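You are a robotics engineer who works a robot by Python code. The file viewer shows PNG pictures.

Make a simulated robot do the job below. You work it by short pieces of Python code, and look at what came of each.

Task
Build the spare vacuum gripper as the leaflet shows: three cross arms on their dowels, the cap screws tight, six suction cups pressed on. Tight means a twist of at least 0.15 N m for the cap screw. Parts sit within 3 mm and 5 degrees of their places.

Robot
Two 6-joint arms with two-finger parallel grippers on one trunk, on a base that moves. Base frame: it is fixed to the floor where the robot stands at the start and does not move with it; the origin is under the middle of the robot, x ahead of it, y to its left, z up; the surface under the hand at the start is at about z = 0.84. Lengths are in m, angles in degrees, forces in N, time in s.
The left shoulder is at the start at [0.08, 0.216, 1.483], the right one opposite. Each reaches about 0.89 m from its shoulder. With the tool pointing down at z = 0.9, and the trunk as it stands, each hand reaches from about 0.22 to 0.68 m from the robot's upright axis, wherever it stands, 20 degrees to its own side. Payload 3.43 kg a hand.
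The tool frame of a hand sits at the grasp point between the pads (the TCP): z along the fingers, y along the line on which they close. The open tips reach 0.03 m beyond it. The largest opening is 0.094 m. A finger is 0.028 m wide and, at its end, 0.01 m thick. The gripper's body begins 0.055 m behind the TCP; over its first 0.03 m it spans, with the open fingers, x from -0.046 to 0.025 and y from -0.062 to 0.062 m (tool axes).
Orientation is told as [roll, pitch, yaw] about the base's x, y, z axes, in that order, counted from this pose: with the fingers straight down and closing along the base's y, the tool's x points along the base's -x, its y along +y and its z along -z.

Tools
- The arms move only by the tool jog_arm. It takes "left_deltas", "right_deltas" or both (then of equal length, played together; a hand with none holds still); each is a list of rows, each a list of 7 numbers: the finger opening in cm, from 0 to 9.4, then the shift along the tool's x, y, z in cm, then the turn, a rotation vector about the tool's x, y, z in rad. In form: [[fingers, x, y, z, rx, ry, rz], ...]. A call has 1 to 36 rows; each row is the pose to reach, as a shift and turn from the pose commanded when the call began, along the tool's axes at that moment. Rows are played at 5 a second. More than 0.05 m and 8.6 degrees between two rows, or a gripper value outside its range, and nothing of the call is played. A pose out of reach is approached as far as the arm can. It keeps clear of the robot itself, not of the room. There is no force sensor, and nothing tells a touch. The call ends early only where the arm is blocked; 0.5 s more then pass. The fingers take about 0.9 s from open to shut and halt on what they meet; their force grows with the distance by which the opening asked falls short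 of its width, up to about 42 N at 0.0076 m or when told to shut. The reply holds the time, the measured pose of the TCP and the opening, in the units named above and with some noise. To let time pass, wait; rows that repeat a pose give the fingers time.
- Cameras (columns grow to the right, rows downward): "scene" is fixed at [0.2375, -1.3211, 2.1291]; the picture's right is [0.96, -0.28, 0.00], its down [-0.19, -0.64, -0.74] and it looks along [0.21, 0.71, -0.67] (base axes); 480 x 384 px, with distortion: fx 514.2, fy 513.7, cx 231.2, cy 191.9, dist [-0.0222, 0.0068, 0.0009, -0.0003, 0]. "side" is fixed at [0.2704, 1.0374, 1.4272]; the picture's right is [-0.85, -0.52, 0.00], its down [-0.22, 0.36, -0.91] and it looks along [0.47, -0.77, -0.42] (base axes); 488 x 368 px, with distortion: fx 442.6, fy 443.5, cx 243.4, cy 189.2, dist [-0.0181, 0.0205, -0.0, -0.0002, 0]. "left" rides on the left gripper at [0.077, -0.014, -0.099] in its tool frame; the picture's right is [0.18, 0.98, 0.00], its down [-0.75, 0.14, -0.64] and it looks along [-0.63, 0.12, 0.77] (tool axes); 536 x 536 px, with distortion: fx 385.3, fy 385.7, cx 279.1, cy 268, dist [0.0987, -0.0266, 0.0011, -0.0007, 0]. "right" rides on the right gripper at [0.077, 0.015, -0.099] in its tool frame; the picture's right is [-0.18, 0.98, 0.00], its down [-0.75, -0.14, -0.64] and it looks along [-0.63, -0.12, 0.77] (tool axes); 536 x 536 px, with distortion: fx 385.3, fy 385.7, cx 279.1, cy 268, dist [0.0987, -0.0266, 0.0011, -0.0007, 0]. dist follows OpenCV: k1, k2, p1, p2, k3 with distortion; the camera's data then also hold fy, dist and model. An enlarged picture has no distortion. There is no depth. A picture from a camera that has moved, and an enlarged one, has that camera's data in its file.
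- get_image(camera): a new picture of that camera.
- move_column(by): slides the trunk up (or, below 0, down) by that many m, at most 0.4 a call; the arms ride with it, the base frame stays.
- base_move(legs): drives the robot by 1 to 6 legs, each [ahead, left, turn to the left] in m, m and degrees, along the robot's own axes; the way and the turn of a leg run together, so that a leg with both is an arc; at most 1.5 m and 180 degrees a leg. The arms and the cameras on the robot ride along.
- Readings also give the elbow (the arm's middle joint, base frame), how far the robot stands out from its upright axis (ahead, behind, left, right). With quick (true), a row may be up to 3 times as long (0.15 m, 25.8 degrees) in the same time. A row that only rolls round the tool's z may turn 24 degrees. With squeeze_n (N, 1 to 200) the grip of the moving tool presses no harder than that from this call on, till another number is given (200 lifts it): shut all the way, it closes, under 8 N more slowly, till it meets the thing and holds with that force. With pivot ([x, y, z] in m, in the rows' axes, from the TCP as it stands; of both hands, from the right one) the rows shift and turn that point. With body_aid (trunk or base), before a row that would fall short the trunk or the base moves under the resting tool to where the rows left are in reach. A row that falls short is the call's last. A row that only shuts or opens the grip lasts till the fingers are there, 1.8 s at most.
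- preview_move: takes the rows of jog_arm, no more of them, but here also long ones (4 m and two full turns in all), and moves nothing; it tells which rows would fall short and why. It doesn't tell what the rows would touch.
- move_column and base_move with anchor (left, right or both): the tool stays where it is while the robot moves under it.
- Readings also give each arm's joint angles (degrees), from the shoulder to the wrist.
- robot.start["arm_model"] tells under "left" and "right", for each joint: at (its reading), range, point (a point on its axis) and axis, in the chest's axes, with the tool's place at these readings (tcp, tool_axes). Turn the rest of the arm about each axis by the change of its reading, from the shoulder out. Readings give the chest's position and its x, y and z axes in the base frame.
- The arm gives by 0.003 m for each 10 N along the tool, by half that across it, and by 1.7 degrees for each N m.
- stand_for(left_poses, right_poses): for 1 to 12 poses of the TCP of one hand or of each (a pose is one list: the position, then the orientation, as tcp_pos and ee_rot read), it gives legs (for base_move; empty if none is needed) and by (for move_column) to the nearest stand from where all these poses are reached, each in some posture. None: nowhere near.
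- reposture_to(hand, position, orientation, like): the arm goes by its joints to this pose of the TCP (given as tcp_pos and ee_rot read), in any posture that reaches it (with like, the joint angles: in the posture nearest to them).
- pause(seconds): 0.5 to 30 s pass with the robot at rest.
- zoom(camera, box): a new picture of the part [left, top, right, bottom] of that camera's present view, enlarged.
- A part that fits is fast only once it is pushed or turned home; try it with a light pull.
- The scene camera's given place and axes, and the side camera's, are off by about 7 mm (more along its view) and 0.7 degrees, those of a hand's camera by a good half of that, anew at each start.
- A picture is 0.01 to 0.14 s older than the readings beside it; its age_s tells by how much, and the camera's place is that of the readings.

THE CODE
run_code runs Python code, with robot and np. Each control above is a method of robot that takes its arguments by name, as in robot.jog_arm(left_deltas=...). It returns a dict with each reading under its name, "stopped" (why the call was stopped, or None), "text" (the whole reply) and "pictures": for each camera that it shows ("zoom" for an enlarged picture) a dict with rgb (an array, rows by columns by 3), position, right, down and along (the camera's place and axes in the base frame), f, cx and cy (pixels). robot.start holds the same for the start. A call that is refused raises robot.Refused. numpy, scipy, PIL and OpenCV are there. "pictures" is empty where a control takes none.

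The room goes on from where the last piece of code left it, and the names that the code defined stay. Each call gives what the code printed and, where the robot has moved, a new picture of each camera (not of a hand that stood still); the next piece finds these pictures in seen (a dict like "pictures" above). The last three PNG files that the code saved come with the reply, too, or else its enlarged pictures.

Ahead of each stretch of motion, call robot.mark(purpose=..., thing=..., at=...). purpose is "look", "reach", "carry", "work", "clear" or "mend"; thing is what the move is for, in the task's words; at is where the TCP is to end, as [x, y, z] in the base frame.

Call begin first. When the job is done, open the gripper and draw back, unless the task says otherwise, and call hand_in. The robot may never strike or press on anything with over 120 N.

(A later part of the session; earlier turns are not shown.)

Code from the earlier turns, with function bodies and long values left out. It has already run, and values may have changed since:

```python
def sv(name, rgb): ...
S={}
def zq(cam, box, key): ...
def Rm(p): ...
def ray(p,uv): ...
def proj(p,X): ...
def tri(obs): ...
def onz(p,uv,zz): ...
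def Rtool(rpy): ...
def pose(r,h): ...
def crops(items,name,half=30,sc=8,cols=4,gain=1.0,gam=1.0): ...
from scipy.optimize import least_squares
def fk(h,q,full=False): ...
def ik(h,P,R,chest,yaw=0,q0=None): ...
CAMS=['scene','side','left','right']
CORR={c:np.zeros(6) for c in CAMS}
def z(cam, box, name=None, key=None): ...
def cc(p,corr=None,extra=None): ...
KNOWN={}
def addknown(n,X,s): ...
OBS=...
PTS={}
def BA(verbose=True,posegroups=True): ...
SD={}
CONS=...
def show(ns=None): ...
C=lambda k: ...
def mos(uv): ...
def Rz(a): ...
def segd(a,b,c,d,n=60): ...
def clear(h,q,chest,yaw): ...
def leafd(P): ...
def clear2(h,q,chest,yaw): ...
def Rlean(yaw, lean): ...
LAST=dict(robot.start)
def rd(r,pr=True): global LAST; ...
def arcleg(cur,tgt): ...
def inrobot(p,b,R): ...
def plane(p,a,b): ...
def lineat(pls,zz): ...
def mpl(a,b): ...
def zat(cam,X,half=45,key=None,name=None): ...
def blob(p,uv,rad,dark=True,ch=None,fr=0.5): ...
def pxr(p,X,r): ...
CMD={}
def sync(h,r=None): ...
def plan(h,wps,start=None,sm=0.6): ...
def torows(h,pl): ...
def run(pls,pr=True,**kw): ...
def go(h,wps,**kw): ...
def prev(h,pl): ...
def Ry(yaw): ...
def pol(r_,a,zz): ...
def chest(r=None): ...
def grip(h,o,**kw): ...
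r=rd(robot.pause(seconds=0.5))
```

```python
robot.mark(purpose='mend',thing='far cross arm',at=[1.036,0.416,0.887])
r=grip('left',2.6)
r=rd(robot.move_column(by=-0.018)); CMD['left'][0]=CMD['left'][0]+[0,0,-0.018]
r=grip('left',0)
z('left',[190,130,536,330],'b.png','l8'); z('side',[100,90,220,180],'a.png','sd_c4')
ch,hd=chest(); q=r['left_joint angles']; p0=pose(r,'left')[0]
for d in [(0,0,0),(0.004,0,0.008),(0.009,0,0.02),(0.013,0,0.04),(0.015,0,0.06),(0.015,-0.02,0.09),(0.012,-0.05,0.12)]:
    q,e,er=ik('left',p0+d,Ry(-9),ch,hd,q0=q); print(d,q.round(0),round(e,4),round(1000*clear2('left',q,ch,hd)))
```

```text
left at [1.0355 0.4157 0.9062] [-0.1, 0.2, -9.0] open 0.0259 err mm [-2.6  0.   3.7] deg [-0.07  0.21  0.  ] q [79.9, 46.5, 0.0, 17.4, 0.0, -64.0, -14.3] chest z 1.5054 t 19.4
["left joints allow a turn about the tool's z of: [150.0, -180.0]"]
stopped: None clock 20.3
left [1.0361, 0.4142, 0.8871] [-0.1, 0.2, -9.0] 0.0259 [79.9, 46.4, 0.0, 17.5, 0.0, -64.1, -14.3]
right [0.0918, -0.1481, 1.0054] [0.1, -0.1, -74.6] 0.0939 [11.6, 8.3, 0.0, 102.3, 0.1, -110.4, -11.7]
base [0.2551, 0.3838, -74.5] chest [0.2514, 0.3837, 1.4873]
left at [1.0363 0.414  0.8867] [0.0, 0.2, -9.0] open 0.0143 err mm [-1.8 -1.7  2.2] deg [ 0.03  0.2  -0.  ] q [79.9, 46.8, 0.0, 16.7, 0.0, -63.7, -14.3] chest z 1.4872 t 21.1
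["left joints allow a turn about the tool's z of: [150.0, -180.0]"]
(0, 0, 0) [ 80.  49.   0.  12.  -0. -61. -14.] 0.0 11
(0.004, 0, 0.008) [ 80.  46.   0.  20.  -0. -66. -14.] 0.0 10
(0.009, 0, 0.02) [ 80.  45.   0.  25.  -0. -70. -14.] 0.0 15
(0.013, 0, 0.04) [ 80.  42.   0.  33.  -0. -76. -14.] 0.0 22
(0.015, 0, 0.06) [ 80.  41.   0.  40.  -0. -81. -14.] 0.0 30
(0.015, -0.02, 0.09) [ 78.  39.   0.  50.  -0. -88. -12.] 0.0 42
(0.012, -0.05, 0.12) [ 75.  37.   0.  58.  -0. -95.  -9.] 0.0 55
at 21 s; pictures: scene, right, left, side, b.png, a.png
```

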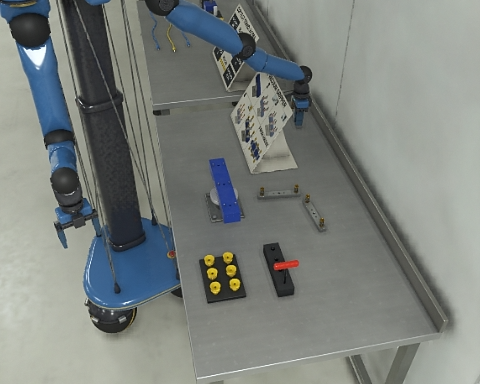

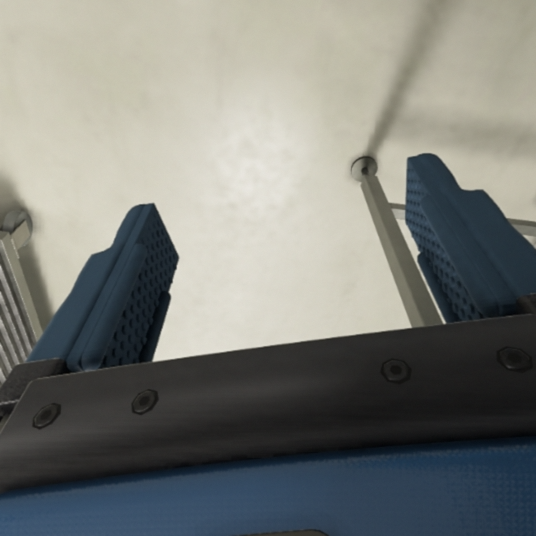

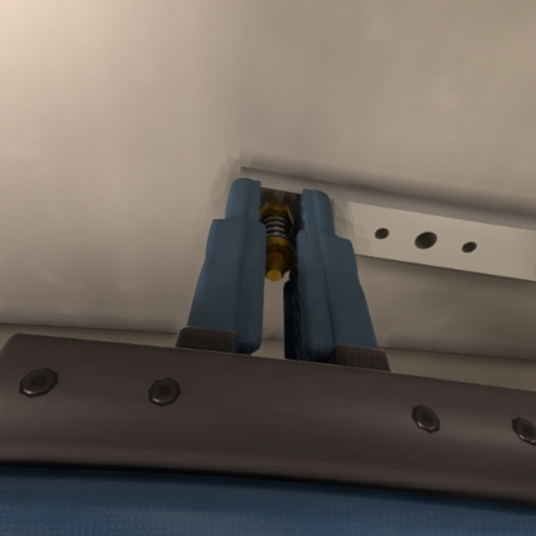

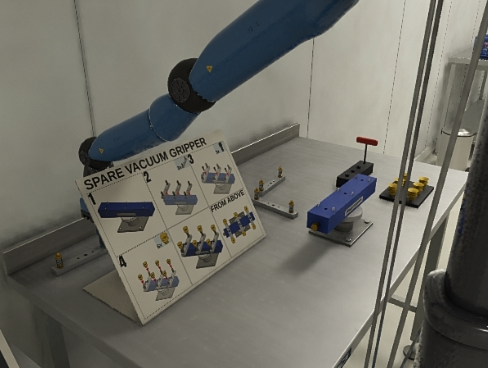

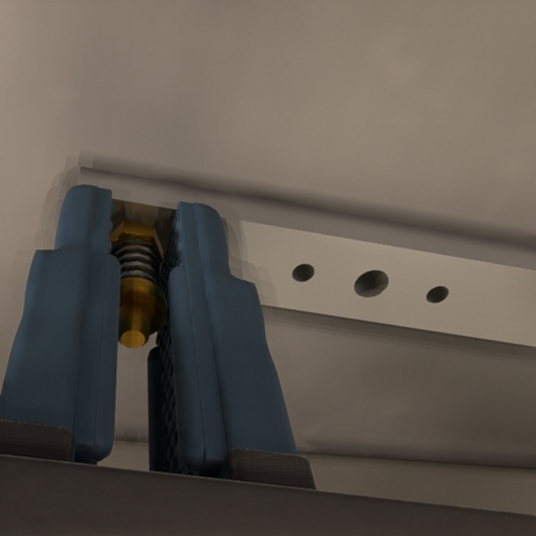

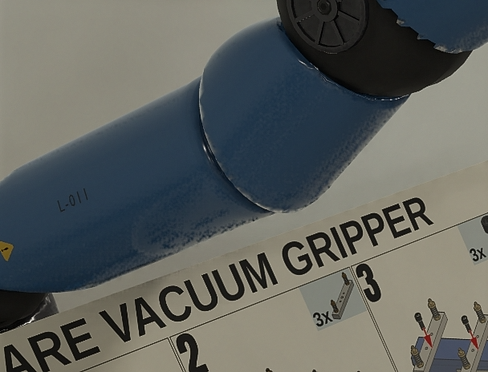

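```python
robot.mark(purpose='carry',thing='far cross arm',at=[0.533,0.125,0.99])
p0=CMD['left'][0].copy()
pl=plan('left',[(p0+[0.005,0,0.009],None,0,0.012),(p0+[0.012,0,0.025],None,0,0.02),(p0+[0.015,0,0.055],None,0,0.025)],sm=0.3)
print(prev('left',pl))
r=run({'left':pl})
z('left',[190,130,536,330],'b.png','l9'); z('side',[30,190,130,270],'a.png','sd_c5'); z('scene',[258,70,338,134],'c.png','sc_c5')
```

```text
every row is in reach
left at [1.0509 0.4155 0.9419] [-0.2, 0.3, -9.0] open 0.0142 err mm [-2.2 -0.2  2.4] deg [-0.15  0.33  0.  ] q [79.9, 40.9, 0.0, 39.3, 0.2, -80.4, -14.3] chest z 1.4872 t 22.5
["left joints allow a turn about the tool's z of: [150.0, -180.0]"]
at 22 s; pictures: scene, left, side, b.png, a.png, c.png
```

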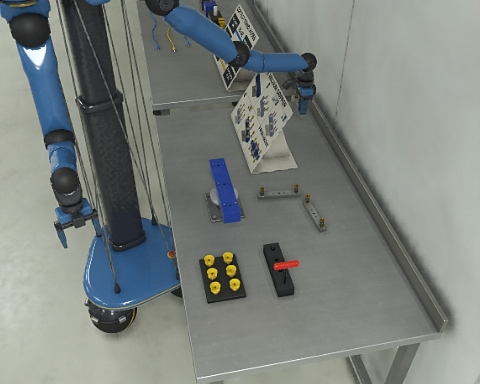

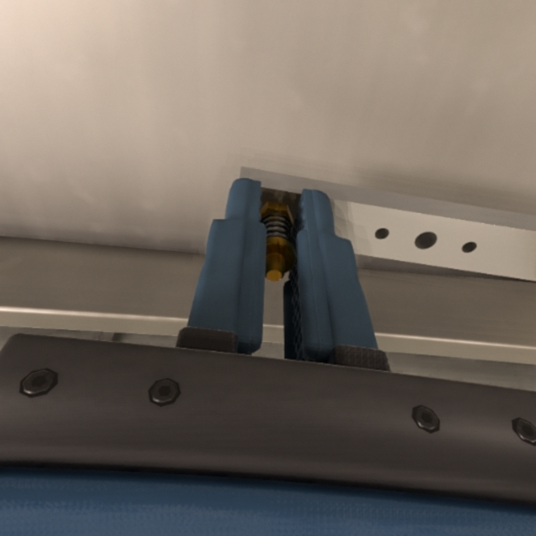

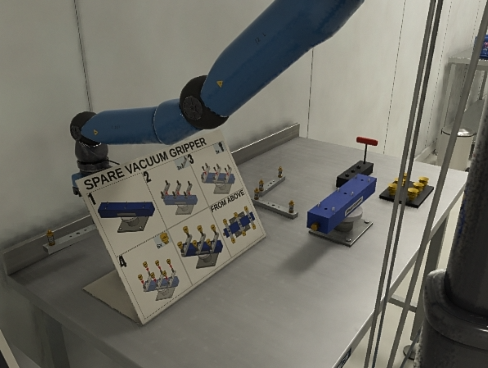

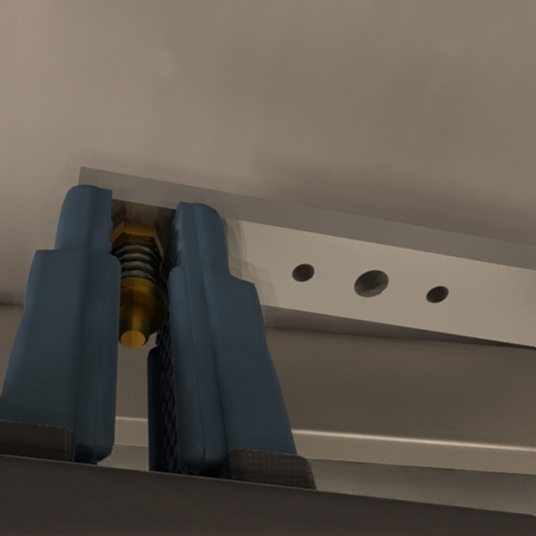

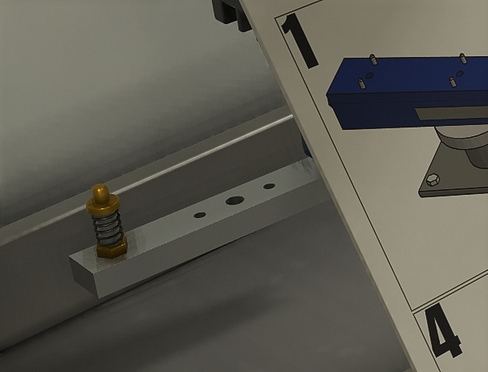

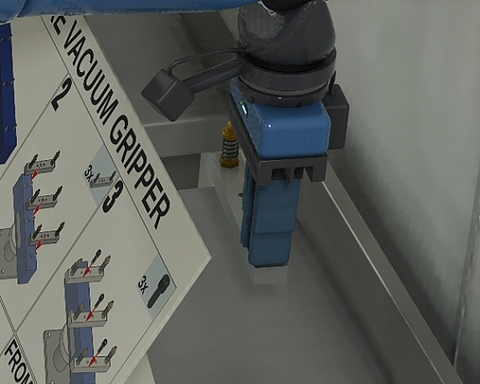

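```python
eb=(PTS['holeL']-PTS['holeR'])*[1,1,0]; eb/=np.linalg.norm(eb); ex=np.array([eb[1],-eb[0],0]); yawB=np.degrees(np.arctan2(ex[1],ex[0])); print(yawB)
# resync the commanded pose to the readings
CMD['left'][0]=CMD['left'][0]+[-0.002,0,0.0024]
hov=PTS['holeL']-0.0635*ex-0.002*eb*0; hov[2]=1.022
wps=[([1.045,0.37,0.99],Ry(-9),0,0.03),([1.03,0.22,1.03],Ry(-12),0),([0.985,0.06,1.04],Ry(-26),0),([0.89,-0.025,1.04],Ry(-48),0),([0.72,0.0,1.035],Ry(-74),0),([0.58,0.085,1.03],Ry(-91),0),(hov,Ry(yawB-90.2),0,0.03)]
pl=plan('left',wps); print(len(pl)); q=LAST['left_joint angles']; ch,hd=chest()
for p,R,o in pl:
    q,e,er=ik('left',p,R,ch,hd,q0=q)
    hp=np.array([p+R@np.array(v) for v in [(0.105,-0.014,-0.11),(0.09,-0.014,-0.085),(0.025,0.062,-0.055),(0.025,-0.062,-0.055)]])
    bp=np.array([p+R@np.array(v) for v in [(0.01,y,0.046) for y in (-0.016,0.03,0.07,0.11,0.145)]+[(0,0.127,0.0)]])
    print(p.round(3),q.round(0),round(e,4),round(1000*clear2('left',q,ch,hd)),round(1000*leafd(hp).min()),round(1000*leafd(bp).min()),round((bp[:,0]*.9962-bp[:,1]*.0872).max(),3))
print(prev('left',pl))
```

```text
-4.78908089402163
26
[1.05  0.407 0.951] [ 79.  40.   0.  43.  -0. -83. -13.] 0.0 30 46 200 1.019
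[1.048 0.39  0.969] [ 77.  38.   0.  50.  -0. -88. -12.] 0.0 36 37 191 1.019
[1.045 0.366 0.987] [ 75.  36.   0.  56.  -0. -92.  -9.] 0.0 44 29 181 1.018
[1.041 0.333 1.   ] [ 71.  36.   0.  59.  -0. -95.  -7.] 0.0 49 28 176 1.019
[1.038 0.296 1.01 ] [ 68.  36.   0.  61.  -0. -97.  -3.] 0.0 54 31 172 1.02
[1.034 0.258 1.02 ] [ 64.  36.   0.  62.  -0. -98.  -0.] 0.0 60 37 168 1.021
[1.028 0.221 1.028] [ 60.  37.   0.  62.  -0. -99.   3.] 0.0 66 41 163 1.021
[1.02  0.183 1.032] [ 56.  37.   0.  62.  -0. -99.   3.] 0.0 70 37 156 1.022
[1.009 0.145 1.035] [ 52.  38.   0.  61.  -0. -99.   4.] 0.0 73 31 148 1.022
[0.998 0.108 1.037] [ 48.  39.   0.  60.  -0. -99.   5.] 0.0 78 30 145 1.022
[0.986 0.072 1.039] [ 45.  40.   0.  58.  -0. -98.   5.] 0.0 83 48 147 1.019
[0.963 0.041 1.04 ] [ 41.  40.   0.  59.  -0. -99.   3.] 0.0 89 68 143 1.011
[0.935 0.015 1.04 ] [  37.   38.    0.   62.   -0. -100.   -0.] 0.0 99 89 140 1.0
[ 0.905 -0.009  1.04 ] [  33.   37.    0.   65.   -0. -101.   -3.] 0.0 115 97 135 0.987
[ 0.871 -0.02   1.039] [  30.   33.    0.   70.   -0. -104.   -6.] 0.0 130 103 130 0.967
[ 0.833 -0.017  1.038] [  27.   28.    0.   79.   -0. -107.   -9.] 0.0 145 102 117 0.939
[ 0.795 -0.011  1.037] [  25.   23.    0.   86.   -0. -110.  -12.] 0.0 163 107 107 0.91
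[ 0.756 -0.005  1.036] [  21.   19.    0.   93.   -0. -112.  -15.] 0.0 185 120 103 0.879
[0.719 0.004 1.035] [  18.   14.    0.   99.   -0. -114.  -18.] 0.0 207 134 96 0.848
[0.685 0.022 1.034] [  15.    9.    0.  106.   -0. -115.  -19.] 0.0003 227 145 85 0.816
[0.651 0.042 1.033] [  12.    3.    0.  113.   -0. -115.  -20.] 0.0009 248 160 78 0.784
[0.618 0.062 1.031] [   9.   -2.    0.  119.   -0. -115.  -21.] 0.0012 271 178 82 0.752
[0.586 0.082 1.03 ] [   5.   -7.    0.  124.   -0. -115.  -21.] 0.001 292 198 93 0.721
[0.561 0.101 1.027] [   2.  -11.    0.  127.   -0. -115.  -20.] 0.0006 305 215 103 0.695
[0.543 0.117 1.024] [  -1.  -14.    0.  129.   -0. -115.  -18.] 0.0001 314 228 112 0.675
[0.533 0.125 1.022] [  -3.  -15.    0.  130.   -0. -115.  -17.] 0.0 318 235 117 0.665
left hand would fall short: row 21, 22, 23, 24 (row 21: joint 5 at its end (1 is at the shoulder); short by 0.039 m and 4.0 degrees; another posture of the arm reaches the last pose; with body_aid the robot looks for a place from which the rows are in reach)
at 22 s; pictures: scene, side
```

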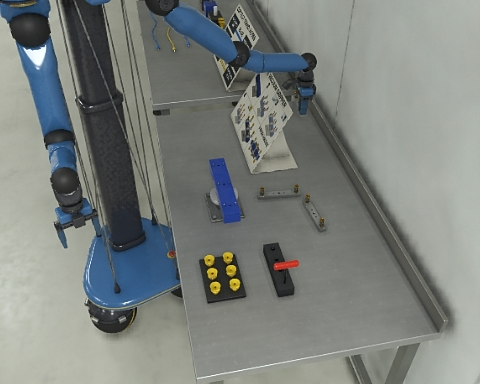

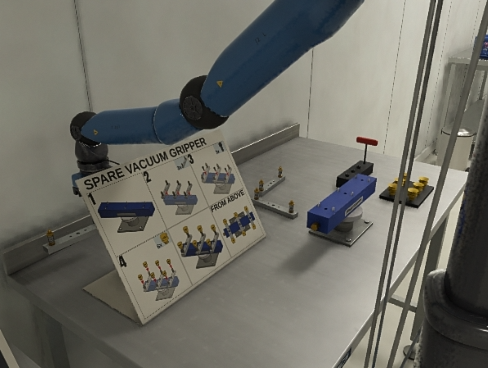

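```python
hov[2]=1.012
wps=[([1.045,0.37,0.99],Ry(-9),0,0.03),([1.03,0.22,1.03],Ry(-12),0),([0.985,0.06,1.035],Ry(-26),0),([0.89,-0.025,1.03],Ry(-48),0),([0.72,0.0,1.02],Ry(-74),0),([0.58,0.085,1.016],Ry(-91),0),(hov,Ry(yawB-90.2),0,0.03)]
pl=plan('left',wps); t=prev('left',pl); print(t)
if t.startswith('every'):
    r=run({'left':pl})
    zat('side',[PTS['holeL']+[0.07,0,0.03],PTS['holeL']+[-0.07,0,0.03]],40,'sd_p1','a.png'); zat('scene',[PTS['holeL']+[0.07,0,0.03],PTS['holeL']+[-0.07,0,0.03]],40,'sc_p1','b.png')
    z('left',[280,60,536,316],'c.png','l10')
```

```text
every row is in reach
left at [0.534  0.1252 1.0134] [0.0, 0.1, -95.1] open 0.0142 err mm [0.9 0.1 1.4] deg [ 0.1  -0.01 -0.11] q [-3.0, -15.6, 0.0, 128.6, 0.1, -113.2, -17.4] chest z 1.4872 t 28.0
["left joints allow a turn about the tool's z of: [150.0, -190.0]"]
at 28 s; pictures: scene, left, side, a.png, b.png, c.png
```

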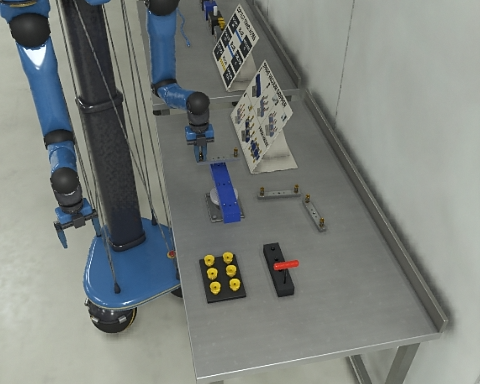

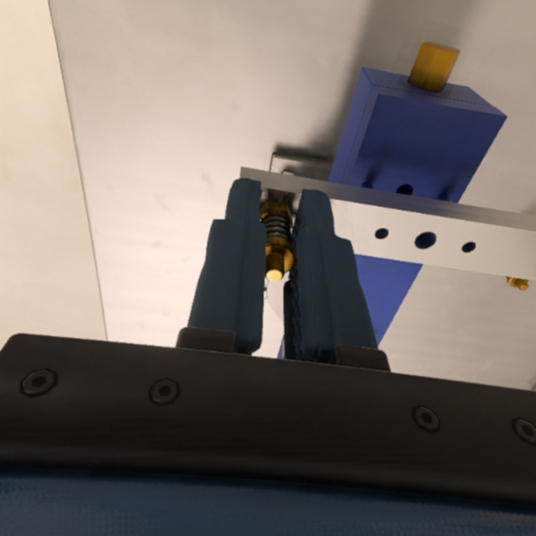

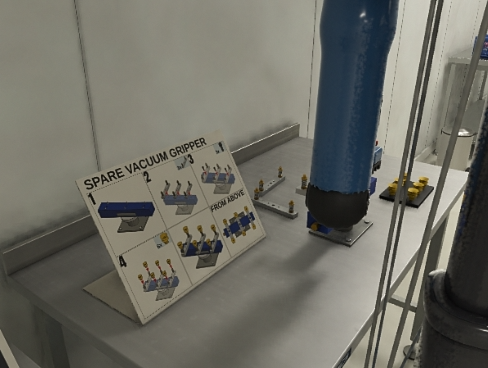

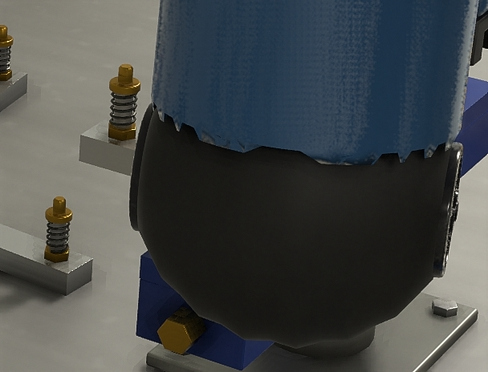

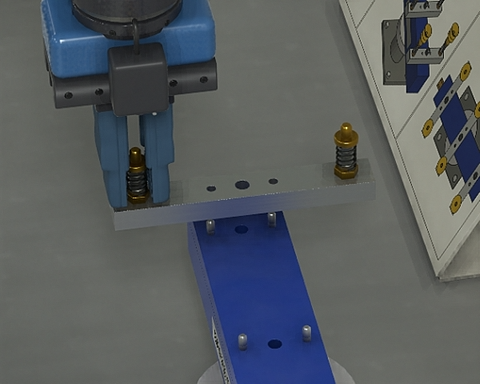

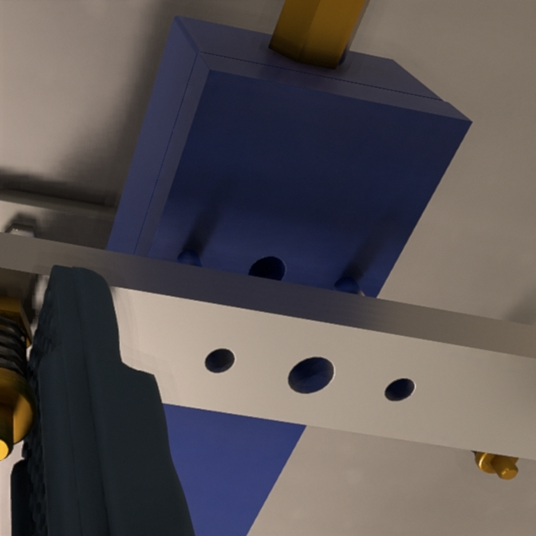

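```python
z('left',[350,170,490,270],None,'l10b')
p=S['l10b']; print(p['f'])
def conv(k1,uv,k2):
    o,d=ray(S[k1],uv); return proj(S[k2],o+d)[0]
M={}
for n,uv,r_ in [('hN',(220,360.5),14),('hC',(311,375),20),('hF',(399.5,390),14)]:
    c,ab=blob(S['l10'],uv,r_); M['l',n]=c; print(n,c,ab)
for n,uv,r_ in [('hN',(211,188.5),4),('hC',(242,185),6),('hF',(273,181.5),4),('holeL',(241.5,229.5),5.5),('holeM',(274.5,344),5.5)]:
    c,ab=blob(S['sc_p1'],uv,r_); M['s',n]=c; print(n,c,ab)
crops([(S['l10'],(470,122)),(S['l10'],(209,71)),(S['l10'],(266.5,271)),(S['l10'],(189,260)),(S['l10'],(347,288)),(S['sc_p1'],(210.5,222)),(S['sc_p1'],(272,215)),(S['sc_p1'],(242,337)),(S['sc_p1'],(307,328)),(S['sc_p1'],M['s','holeL']),(S['sc_p1'],M['s','hC']),(S['sc_p1'],M['s','hN'])],'a.png',half=22,sc=6,gam=0.6)
print(proj(C('l10'),[PTS['cornLfar'],PTS['cornLnear'],PTS['holeL']]),proj(C('sc_p1'),[PTS['holeL'],PTS['dowL_near_top'],PTS['dowL_far_top'],PTS['dowM_far_top']]))
```

```text
1524.1
hN [219.185  360.2337] (22.8, 29.7)
hC [310.3869 374.797 ] (33.6, 46.8)
hF [399.0072 389.274 ] (20.0, 30.3)
hN [210.7871 188.342 ] (5.1, 9.3)
hC [241.7903 184.6088] (8.6, 14.4)
hF [272.7546 180.9291] (5.2, 9.1)
holeL [240.862  229.0763] (8.0, 13.5)
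holeM [274.3793 343.6979] (8.8, 14.1)
[[469.6275 114.8297]
 [204.1654  61.7885]
 [262.7087 267.6081]] [[241.3798 229.6285]
 [210.2599 220.6583]
 [272.6599 213.7714]
 [307.5293 328.1292]]
at 28 s; pictures: a.png
```

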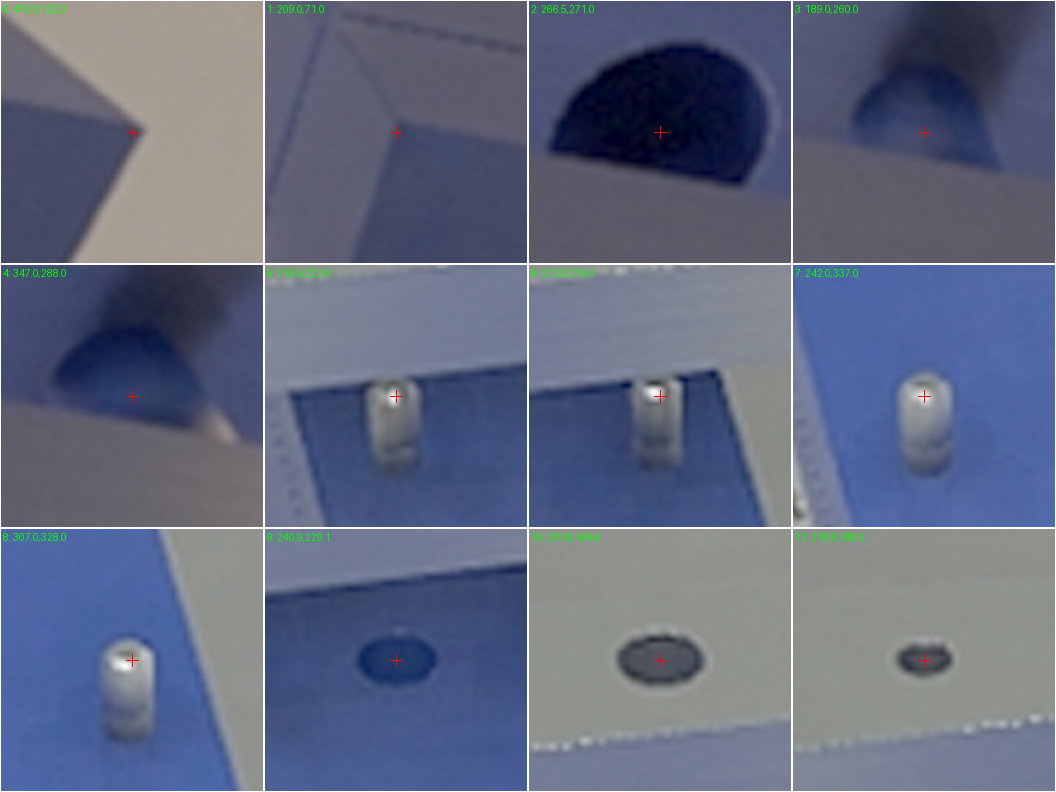

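```python
import inspect
src_se=0.0008
OBS+=[('l10','cornLfar',(472,121.8),0.8),('l10','cornLnear',(209.3,69.2),1.0),('l10','holeL',(266.5,270.6),1.2),
('sc_p1','holeL',tuple(M['s','holeL']),0.4),('sc_p1','holeM',tuple(M['s','holeM']),0.4),('sd_body','holeM',(253,111),1.0),
('sc_p1','dowL_near_top',(209.8,220.3),0.8),('sc_p1','dowL_far_top',(271.2,213.5),0.8),('sc_p1','dowM_far_top',(306.4,327.2),0.8),('sc_p1','dowM_near_top',(242,335.3),0.8),('sd_body','dowM_near_top',(283.5,104),1.2)]
for n in ['hN','hC','hF']: OBS+=[('l10','C1'+n,tuple(M['l',n]),0.7),('sc_p1','C1'+n,tuple(M['s',n]),0.4)]
CONS.append(lambda P:(P('holeM')-(P('holeL')+P('holeR'))/2)/1e-4)
CONS.append(lambda P:((P('dowL_near_top')+P('dowL_far_top'))/2-P('holeL'))[:2]/1e-4)
CONS.append(lambda P:((P('dowM_near_top')+P('dowM_far_top'))/2-P('holeM'))[:2]/1e-4)
CONS.append(lambda P:((P('dowR_near_top')+P('dowR_far_top'))/2-P('holeR'))[:2]/1e-4)
CONS.append(lambda P:np.array([P(f'dow{a}_{b}_top')[2]-P('dowL_near_top')[2] for a,b in [('L','far'),('M','far'),('M','near'),('R','far'),('R','near')]])/1e-4)
CONS.append(lambda P:np.array([(P(f'dow{a}_far_top')-P(f'dow{a}_near_top'))@(P('holeL')-P('holeR'))/0.22 for a in 'LMR'])/1e-4)
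def BA(verbose=True,sp=0.0008):
    names=sorted({o[1] for o in OBS})
    for n in names:
        if n not in PTS:
            if n in KNOWN: PTS[n]=KNOWN[n][0].copy()
            else:
                ob=[(cc(S[k]),uv) for k,m,uv,s in OBS if m==n]
                if len(ob)>1: PTS[n]=tri(ob)[0]
    names=[n for n in names if n in PTS]; ni={n:i for i,n in enumerate(names)}
    keys=sorted({o[0] for o in OBS})
    grp={k:(S[k]['cam'],)+tuple(np.round(S[k]['position'],4)) for k in keys if S[k]['cam'] in('left','right')}
    gl=sorted(set(grp.values())); gi={g:i for i,g in enumerate(gl)}
    byk={k:[o for o in OBS if o[0]==k and o[1] in ni] for k in keys}
    pre={k:([ni[o[1]] for o in v],np.array([o[2] for o in v]),np.array([o[3] for o in v])[:,None]) for k,v in byk.items() if v}
    sg=np.array([[.006,.006,.009,.012,.012,.012]]*2+[[.003,.003,.004,.007,.007,.007]]*2)
    se=np.array([sp]*3+[.0013]*3)
    def un(x): return {c:x[6*i:6*i+6] for i,c in enumerate(CAMS)},x[24:24+6*len(gl)].reshape(-1,6),x[24+6*len(gl):].reshape(-1,3)
    def f(x,det=False):
        co,ex_,X=un(x); r=[x[:24]/sg.ravel(),(ex_/se).ravel()]; D=[]
        for k,(ii,uv,sg_) in pre.items():
            p=cc(S[k],co,ex_[gi[grp[k]]] if k in grp else np.zeros(6))
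            e=proj(p,X[ii])-uv; r.append((e/sg_).ravel())
            if det: D+=[(k,o[1],ee.round(1),np.linalg.norm(ee)/o[3]) for o,ee in zip(byk[k],e)]
        for n,(Y,s) in KNOWN.items():
            if n in ni: r.append((X[ni[n]]-Y)/s)
        for fn in CONS: r.append(np.atleast_1d(fn(lambda n:X[ni[n]])))
        return D if det else np.concatenate(r)
    e0=np.zeros((len(gl),6))
    for k in grp:
        if 'extra' in S[k]: e0[gi[grp[k]]]=S[k]['extra']
    x0=np.r_[np.concatenate([CORR[c] for c in CAMS]),e0.ravel(),np.concatenate([PTS[n] for n in names])]
    s=least_squares(f,x0,loss='soft_l1',f_scale=2.0,x_scale=1e-3,max_nfev=12,ftol=1e-4)
    co,ex_,X=un(s.x)
    for c in CAMS: CORR[c]=co[c].copy()
    for k in grp: S[k]['extra']=ex_[gi[grp[k]]].copy()
    for n in names: PTS[n]=X[ni[n]].copy()
    cov=np.linalg.pinv(s.jac.T@s.jac); sd_=np.sqrt(np.diag(cov)); SD.clear(); SD.update({n:v for n,v in zip(names,un(sd_)[2])})
    if verbose:
        print('cost',round(s.cost,1),'n',len(s.fun)-len(x0))
        for i,c in enumerate(CAMS): print(c,(CORR[c][:3]*1000).round(1),np.degrees(CORR[c][3:]).round(2),'sd',(sd_[6*i:6*i+3]*1000).round(1),np.degrees(sd_[6*i+3:6*i+6]).round(2))
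        for d in f(s.x,True):
            if d[3]>2: print('  res',d[:3])
import time; t0=time.time(); BA(); print(time.time()-t0)
show(['holeL','holeM','holeR','dowL_near_top','dowL_far_top','C1hN','C1hC','C1hF']); print(S['l10']['extra'])
print('off N',(PTS['C1hN']-PTS['dowL_near_top'])*1000,'off C',(PTS['C1hC']-PTS['holeL'])*1000,'off F',(PTS['C1hF']-PTS['dowL_far_top'])*1000)
print('far stem tip',tri([(C('sc_p1'),(346.5,125.5)),(C('sd_p1'),(125.5,67))]),'near tip',onz(C('sc_p1'),(135.5,150),PTS['C1hC'][2]+0.036))
```

```text
cost 19.5 n 144
scene [-1.4  0.4  8.8] [ 0.29 -0.44  0.08] sd [3.3 2.9 4. ] [0.09 0.11 0.12]
side [ 4.   0.1 -1.2] [ 0.45 -0.09 -0.37] sd [2.  2.3 2. ] [0.13 0.1  0.1 ]
left [ 1.5 -3.1 -2.4] [-0.17  0.08 -0.07] sd [1.  1.1 0.9] [0.2  0.19 0.15]
right [-0.6  1.1 -3.8] [0.   0.03 0.2 ] sd [1.7 1.7 1.4] [0.33 0.31 0.23]
5.77324104309082
holeL [0.5965 0.1197 0.9446] [0.4 0.6 0.6]
holeM [0.5873 0.0101 0.9446] [0.4 0.6 0.6]
holeR [ 0.5782 -0.0996  0.9446] [0.5 0.7 0.6]
dowL_near_top [0.5775 0.1213 0.9542] [0.5 0.6 0.6]
dowL_far_top [0.6157 0.1181 0.9542] [0.5 0.6 0.6]
C1hN [0.5782 0.1187 0.981 ] [0.5 0.7 0.6]
C1hC [0.5971 0.117  0.9809] [0.5 0.7 0.6]
C1hF [0.6161 0.1152 0.9809] [0.5 0.7 0.6]
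[-0.0003 -0.0001 -0.0005  0.      0.     -0.0002]
off N [ 0.7134 -2.6699 26.8452] off C [ 0.5982 -2.753  36.3906] off F [ 0.3756 -2.8633 26.6886]
far stem tip (array([0.6612, 0.111 , 1.0158]), [0.0002, 0.0002]) near tip [0.534  0.1222 1.0169]
at 28 s; pictures: none, as the robot has not moved
```

```python
def about(h,c,dyaw,d):
    p,R,o=CMD[h]; Rr=Rz(dyaw); c=np.array(c); return c+Rr@(p-c)+d,Rr@R
p,R=about('left',PTS['C1hC'],0.26,np.array([-0.00055,0.00276,-0.0125]))
r=go('left',[(p,R,0,0.012)])
z('left',[280,60,536,316],'c.png','l11'); zat('scene',[PTS['holeL']+[0.07,0,0.03],PTS['holeL']+[-0.07,0,0.03]],40,'sc_p2','b.png')
for n,d in [('hN',0),('hC',0),('hF',0)]:
    X=PTS['C1'+n]+[-0.00055,0.00276,-0.0125]
    c,ab=blob(S['sc_p2'],proj(C('sc_p2'),X)[0],6 if n=='hC' else 4); M['s',n]=c; print(n,c,ab,proj(C('sc_p2'),X)[0])
    c,ab=blob(S['l11'],M['l',n],20 if n=='hC' else 14); M['l',n]=c; print(c,ab)
uv=proj(C('l11'),[PTS['cornLfar'],PTS['cornLnear']]); print(uv)
crops([(S['l11'],uv[0]),(S['l11'],uv[1])],'a.png',half=22,sc=8,gam=0.6)
```

```text
left at [0.5329 0.126  1.0008] [0.0, 0.2, -95.0] open 0.0142 err mm [ 0.3 -1.6  1.3] deg [ 0.2  -0.02 -0.27] q [-3.2, -16.5, 0.0, 127.0, 0.0, -110.6, -17.2] chest z 1.4873 t 29.0
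["left joints allow a turn about the tool's z of: [150.0, -190.0]"]
hN [209.6267 203.3836] (5.2, 9.0) [209.342  202.1435]
[219.12   360.1695] (22.7, 29.8)
hC [240.4769 199.7408] (8.6, 14.3) [240.2074 198.3951]
[310.3513 374.721 ] (33.5, 46.8)
hF [271.3088 196.1288] (5.1, 9.2) [271.0398 194.6883]
[398.9503 389.2009] (20.1, 30.3)
[[498.6158 154.9932]
 [220.1021 100.9683]]
at 29 s; pictures: scene, left, side, c.png, b.png, a.png
```

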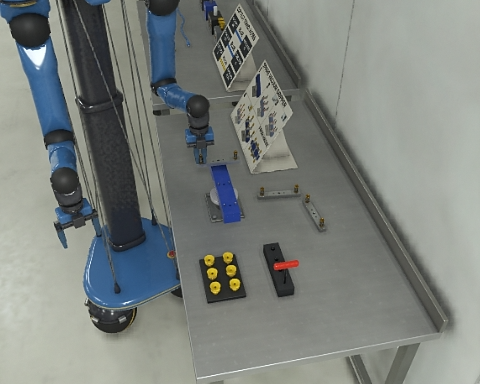

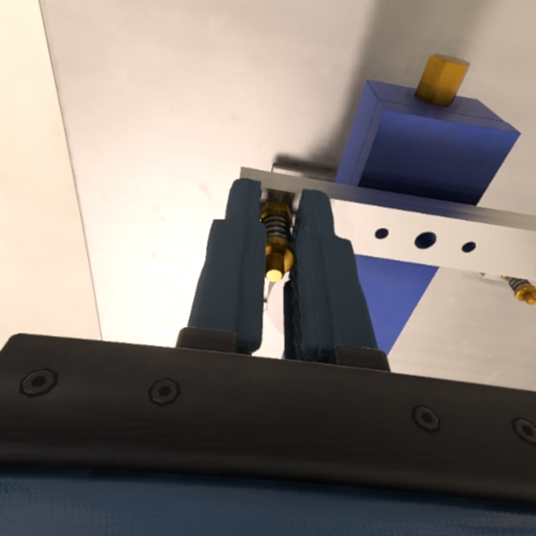

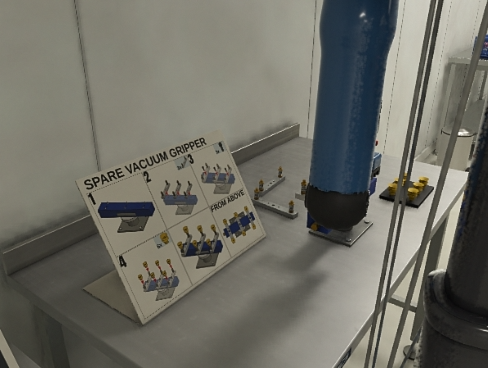

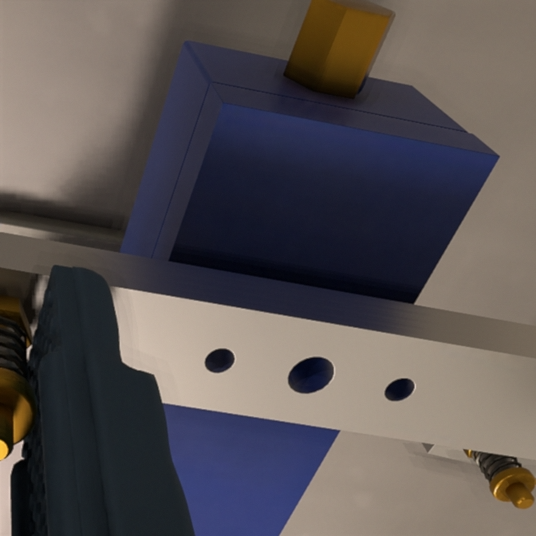

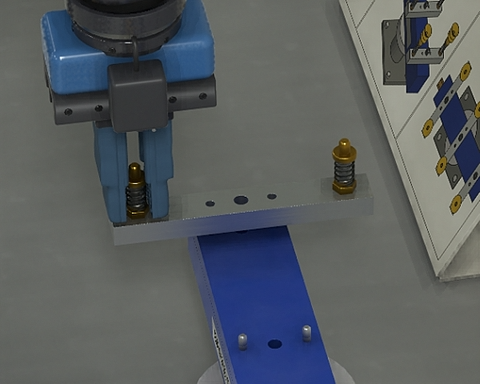

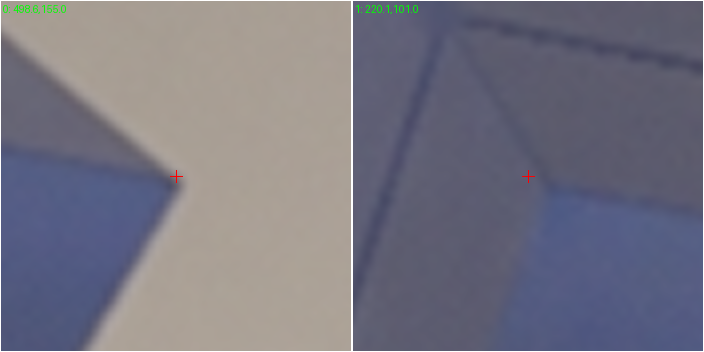

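```python
OBS+=[('l11','cornLfar',(499.8,156),0.8),('l11','cornLnear',(222.7,102),1.0)]
for n in ['hN','hC','hF']: OBS+=[('l11','C2'+n,tuple(M['l',n]),0.7),('sc_p2','C2'+n,tuple(M['s',n]),0.4)]
def incam(k,X): p=cc(S[k]); return (X-p['position'])@Rm(p)
BA(False)
for n,t in [('hN','dowL_near_top'),('hC','holeL'),('hF','dowL_far_top')]: print(n,(PTS['C2'+n]-PTS[t])*1000,incam('l11',PTS['C2'+n])-incam('l10',PTS['C1'+n]))
```

```text
hN [ 0.1177 -0.465  13.783 ] [-0.0002  0.0001 -0.0008]
hC [-0.0256 -0.6011 23.2852] [-0.0002  0.     -0.0007]
hF [-0.2688 -0.7643 13.5498] [-0.0003  0.     -0.0006]
at 29 s; pictures: none, as the robot has not moved
```

```python
p,R=about('left',PTS['C2hC'],0.25,np.array([0.0,0.0010,0.0]))
r=run({'left':[(p+[0,0,-0.0005],R,0),(p+[0,0,-0.002],R,0),(p+[0,0,-0.004],R,0),(p+[0,0,-0.006],R,0)]})
z('left',[280,60,536,316],'c.png','l12'); zat('scene',[PTS['holeL']+[0.07,0,0.03],PTS['holeL']+[-0.07,0,0.03]],40,'sc_p3','b.png')
for n in ['hN','hC','hF']:
    X=PTS['holeL']+{'hN':-0.0191,'hC':0,'hF':0.0191}[n]*ex+[0,0,0.0233-0.006]
    c,ab=blob(S['sc_p3'],proj(C('sc_p3'),X)[0],6 if n=='hC' else 4); print(n,c,proj(C('sc_p3'),X)[0])
    c,ab=blob(S['l12'],M['l',n],20 if n=='hC' else 14); print(c-M['l',n])
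```

```text
left at [0.5329 0.1276 0.9953] [-0.3, 0.2, -94.6] open 0.0142 err mm [ 0.4 -0.7  1.8] deg [ 0.22  0.28 -0.12] q [-2.9, -16.8, 0.0, 126.1, 0.2, -109.6, -16.9] chest z 1.4872 t 30.1
["left joints allow a turn about the tool's z of: [150.0, -180.0]"]
hN [209.0683 209.9782] [209.5211 210.9228]
[-0.0226 -0.058 ]
hC [239.7339 206.2526] [240.43   206.9408]
[-0.0217 -0.0173]
hF [270.3455 202.5537] [271.2485 202.9704]
[-0.0213 -0.022 ]
at 30 s; pictures: scene, left, side, c.png, b.png
```

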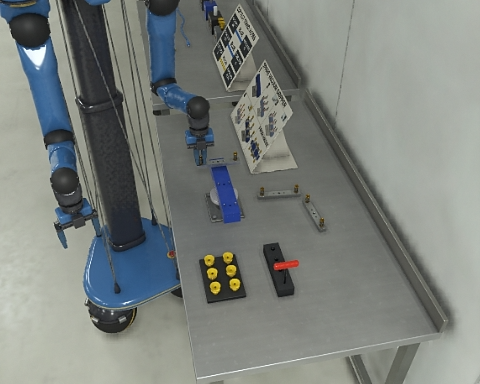

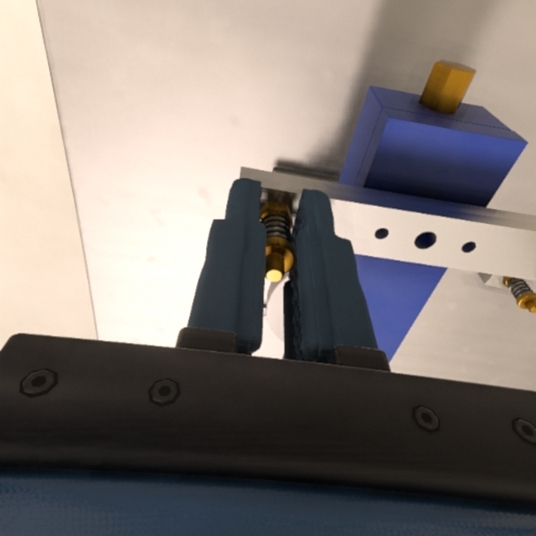

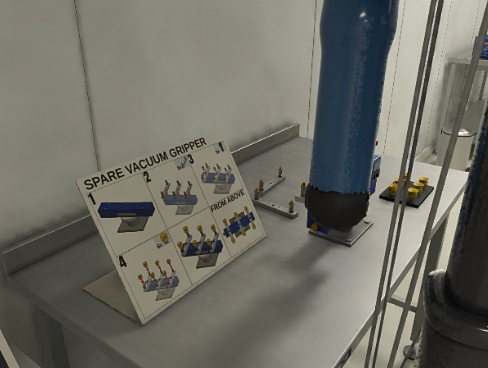

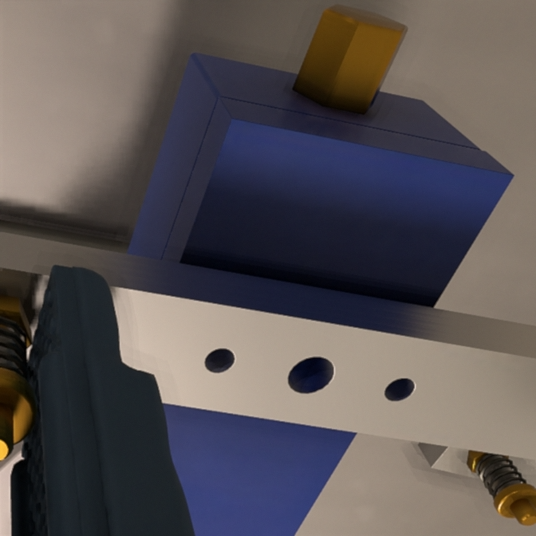

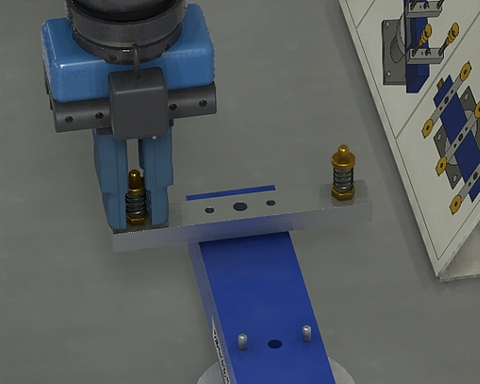

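```python
p,R,_=CMD['left']
r=run({'left':[(p+[0,0,-0.002],R,0),(p+[0,0,-0.0045],R,0),(p+[0,0,-0.0068],R,0)]})
z('left',[280,60,536,316],'c.png','l13'); zat('scene',[PTS['holeL']+[0.07,0,0.03],PTS['holeL']+[-0.07,0,0.03]],40,'sc_p4','b.png')
for n in ['hN','hC','hF']:
    X=PTS['holeL']+{'hN':-0.0191,'hC':0,'hF':0.0191}[n]*ex+[0,0,0.012]
    c,ab=blob(S['sc_p4'],proj(C('sc_p4'),X)[0],6 if n=='hC' else 4); print(n,c,proj(C('sc_p4'),X)[0])
    c,ab=blob(S['l13'],M['l',n],20 if n=='hC' else 14); print(c-M['l',n])
```

```text
left at [0.5322 0.1275 0.9921] [0.3, 0.1, -94.6] open 0.0142 err mm [-0.3 -0.8  5.4] deg [ 0.08 -0.31 -0.12] q [-3.3, -17.1, 0.0, 125.6, -0.3, -108.4, -16.7] chest z 1.4871 t 30.8
["left joints allow a turn about the tool's z of: [150.0, -180.0]"]
hN [209.803  214.6897] [209.7781 217.7666]
[0.1955 0.1353]
hC [240.493  210.7706] [240.6288 213.7821]
[0.2589 0.2459]
hF [271.1035 206.819 ] [271.3895 209.8091]
[0.3207 0.2788]
at 31 s; pictures: scene, left, side, c.png, b.png
```

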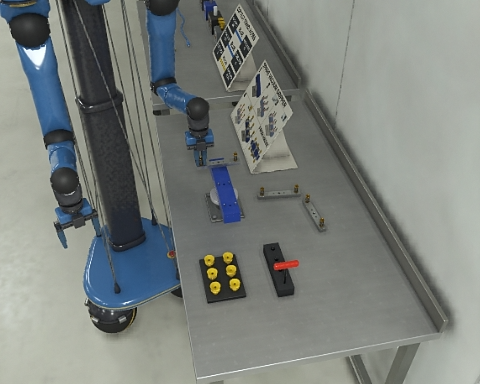

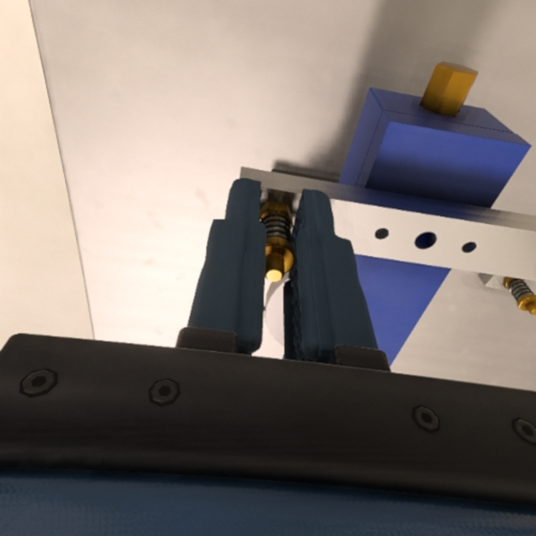

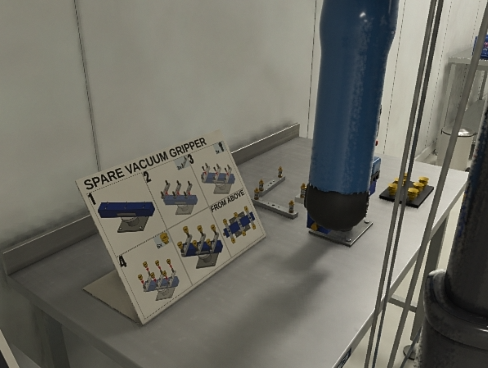

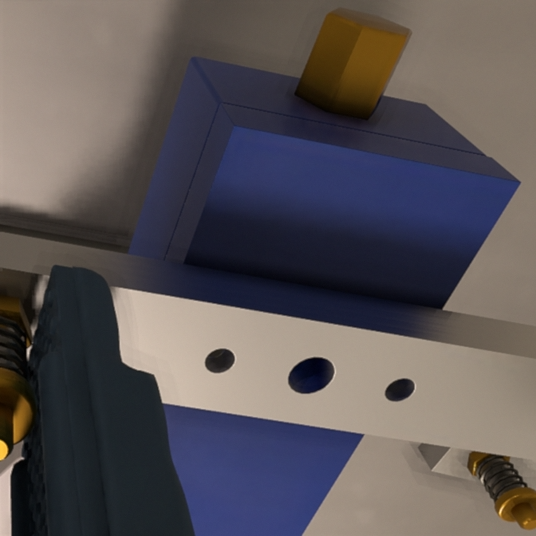

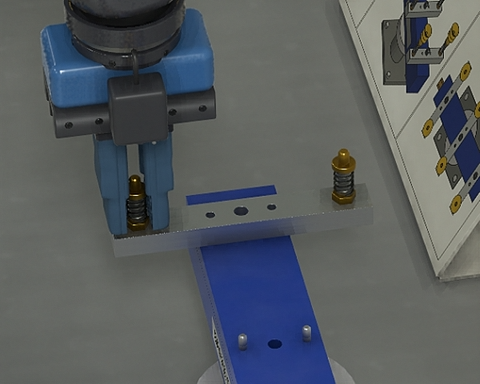

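```python
p=S['sd_arms']; crops([(p,(318,313)),(p,(319,338)),(p,(346,298)),(p,(346,323)),(S['sd_arm3'],(131,241)),(S['sd_arm3'],(135,264))],'a.png',half=20,sc=8,cols=3,gam=0.7)
for a,b in [((318,313),(319,338)),((346,298),(346,323))]:
    X=onz(C('sd_arms'),a,PTS['A_hole'][2]); print(X,[(t,proj(C('sd_arms'),X-[0,0,t]).round(1)) for t in (0.012,0.013,0.014,0.015)])
X=onz(C('sd_arm3'),(131,241),PTS['A_hole'][2]); print(X,[(t,proj(C('sd_arm3'),X-[0,0,t]).round(1)) for t in (0.012,0.013,0.014,0.015)])
# side face of the held bar in the hand camera
col=S['l13']['rgb'][300:380,480].astype(float).mean(1); print(col.round(0))
```

```text
[0.7222 0.0297 0.8532] [(0.012, array([[316.7, 334.8]])), (0.013, array([[316.6, 336.6]])), (0.014, array([[316.5, 338.4]])), (0.015, array([[316.4, 340.2]]))]
[0.7175 0.0079 0.8532] [(0.012, array([[344.6, 319.6]])), (0.013, array([[344.5, 321.4]])), (0.014, array([[344.4, 323.2]])), (0.015, array([[344.3, 325. ]]))]
[1.0483 0.5582 0.8532] [(0.012, array([[135.3, 261.9]])), (0.013, array([[135.6, 263.6]])), (0.014, array([[136. , 265.3]])), (0.015, array([[136.3, 267. ]]))]
[125. 124. 124. 124. 123. 121. 122. 123. 122. 123. 123. 123. 124. 124. 123. 123. 111.  94.  93.  92.  92.  94.  93.  93.  92.  93.  93.  93.  94.  93.  93.
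  92.  93.  92.  92.  93.  91.  92.  91.  93.  93.  92.  93.  92.  91.  92.  93.  92.  96. 122. 139. 138. 138. 140. 140. 141. 141. 142. 138. 139. 140. 138.
 137. 138. 139. 139. 140. 140. 139. 139. 139. 141. 141. 140. 141. 142. 141. 141. 141. 141.]
at 31 s; pictures: a.png
```

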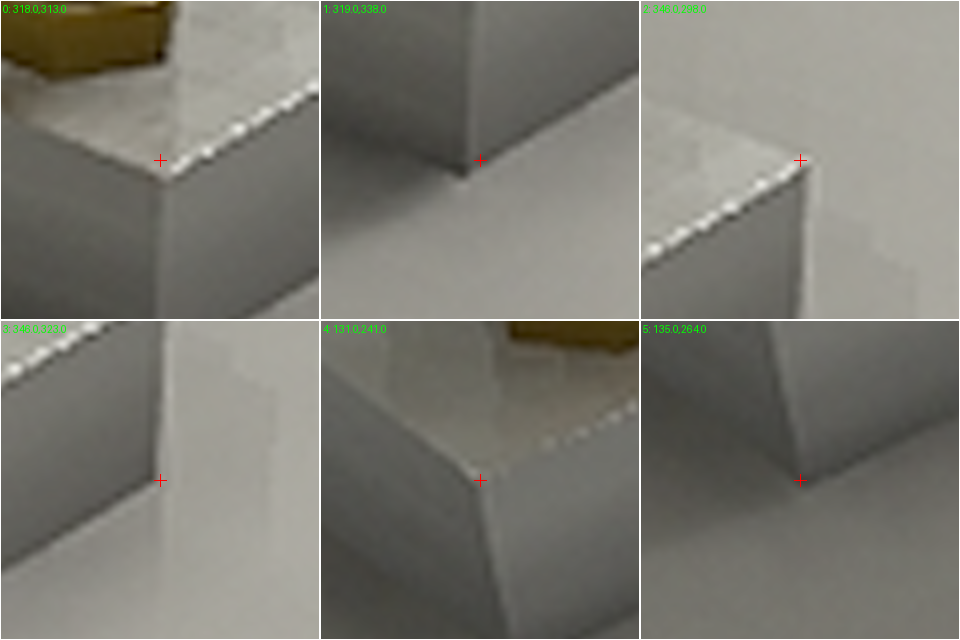

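```python
p,R,_=CMD['left']
robot.mark(purpose='clear',thing='far cross arm',at=(p+[0,-0.04,0.025]).tolist())
r=run({'left':[(p+[0,0,0.003],R,3.0)]*3},pr=False)
A=PTS['A_hole'].copy(); dA=PTS['A_tipfar']-PTS['A_tipnear']; yawA=np.degrees(np.arctan2(dA[1],dA[0])); print(A,yawA)
robot.mark(purpose='reach',thing='second cross arm',at=[A[0],A[1],0.872])
wps=[(p+[0,-0.003,0.02],R,3.2,0.02),(p+[0.0,-0.05,0.026],R,3.6,0.03),([0.63,0.03,1.01],Ry(-62),4.2),([0.76,0.01,0.985],Ry(-25),4.5),([A[0],A[1],0.925],Ry(yawA),4.5,0.03)]
pl=plan('left',wps); t=prev('left',pl); print(len(pl),t)
if t.startswith('every'):
    r=run({'left':pl})
    z('left',[130,0,430,300],'c.png','l14'); zat('scene',[PTS['holeL']+[0.07,0,0.03],PTS['holeL']+[-0.07,0,0.03]],40,'sc_p5','b.png'); zat('side',[PTS['holeL']+[0.07,0,0.03],PTS['holeL']+[-0.07,0,0.03]],40,'sd_p5','a.png')
```

```text
[0.7973 0.0063 0.8532] -10.31913318686208
16 every row is in reach
left at [0.7965 0.0051 0.9247] [0.0, 0.5, -10.3] open 0.0452 err mm [-0.8 -1.2 -0.3] deg [0.09 0.49 0.02] q [26.2, 20.2, 0.0, 71.0, 0.3, -91.6, 38.1] chest z 1.4877 t 35.1
["left joints allow a turn about the tool's z of: [210.0, -130.0]"]
at 35 s; pictures: scene, left, side, c.png, b.png, a.png
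```

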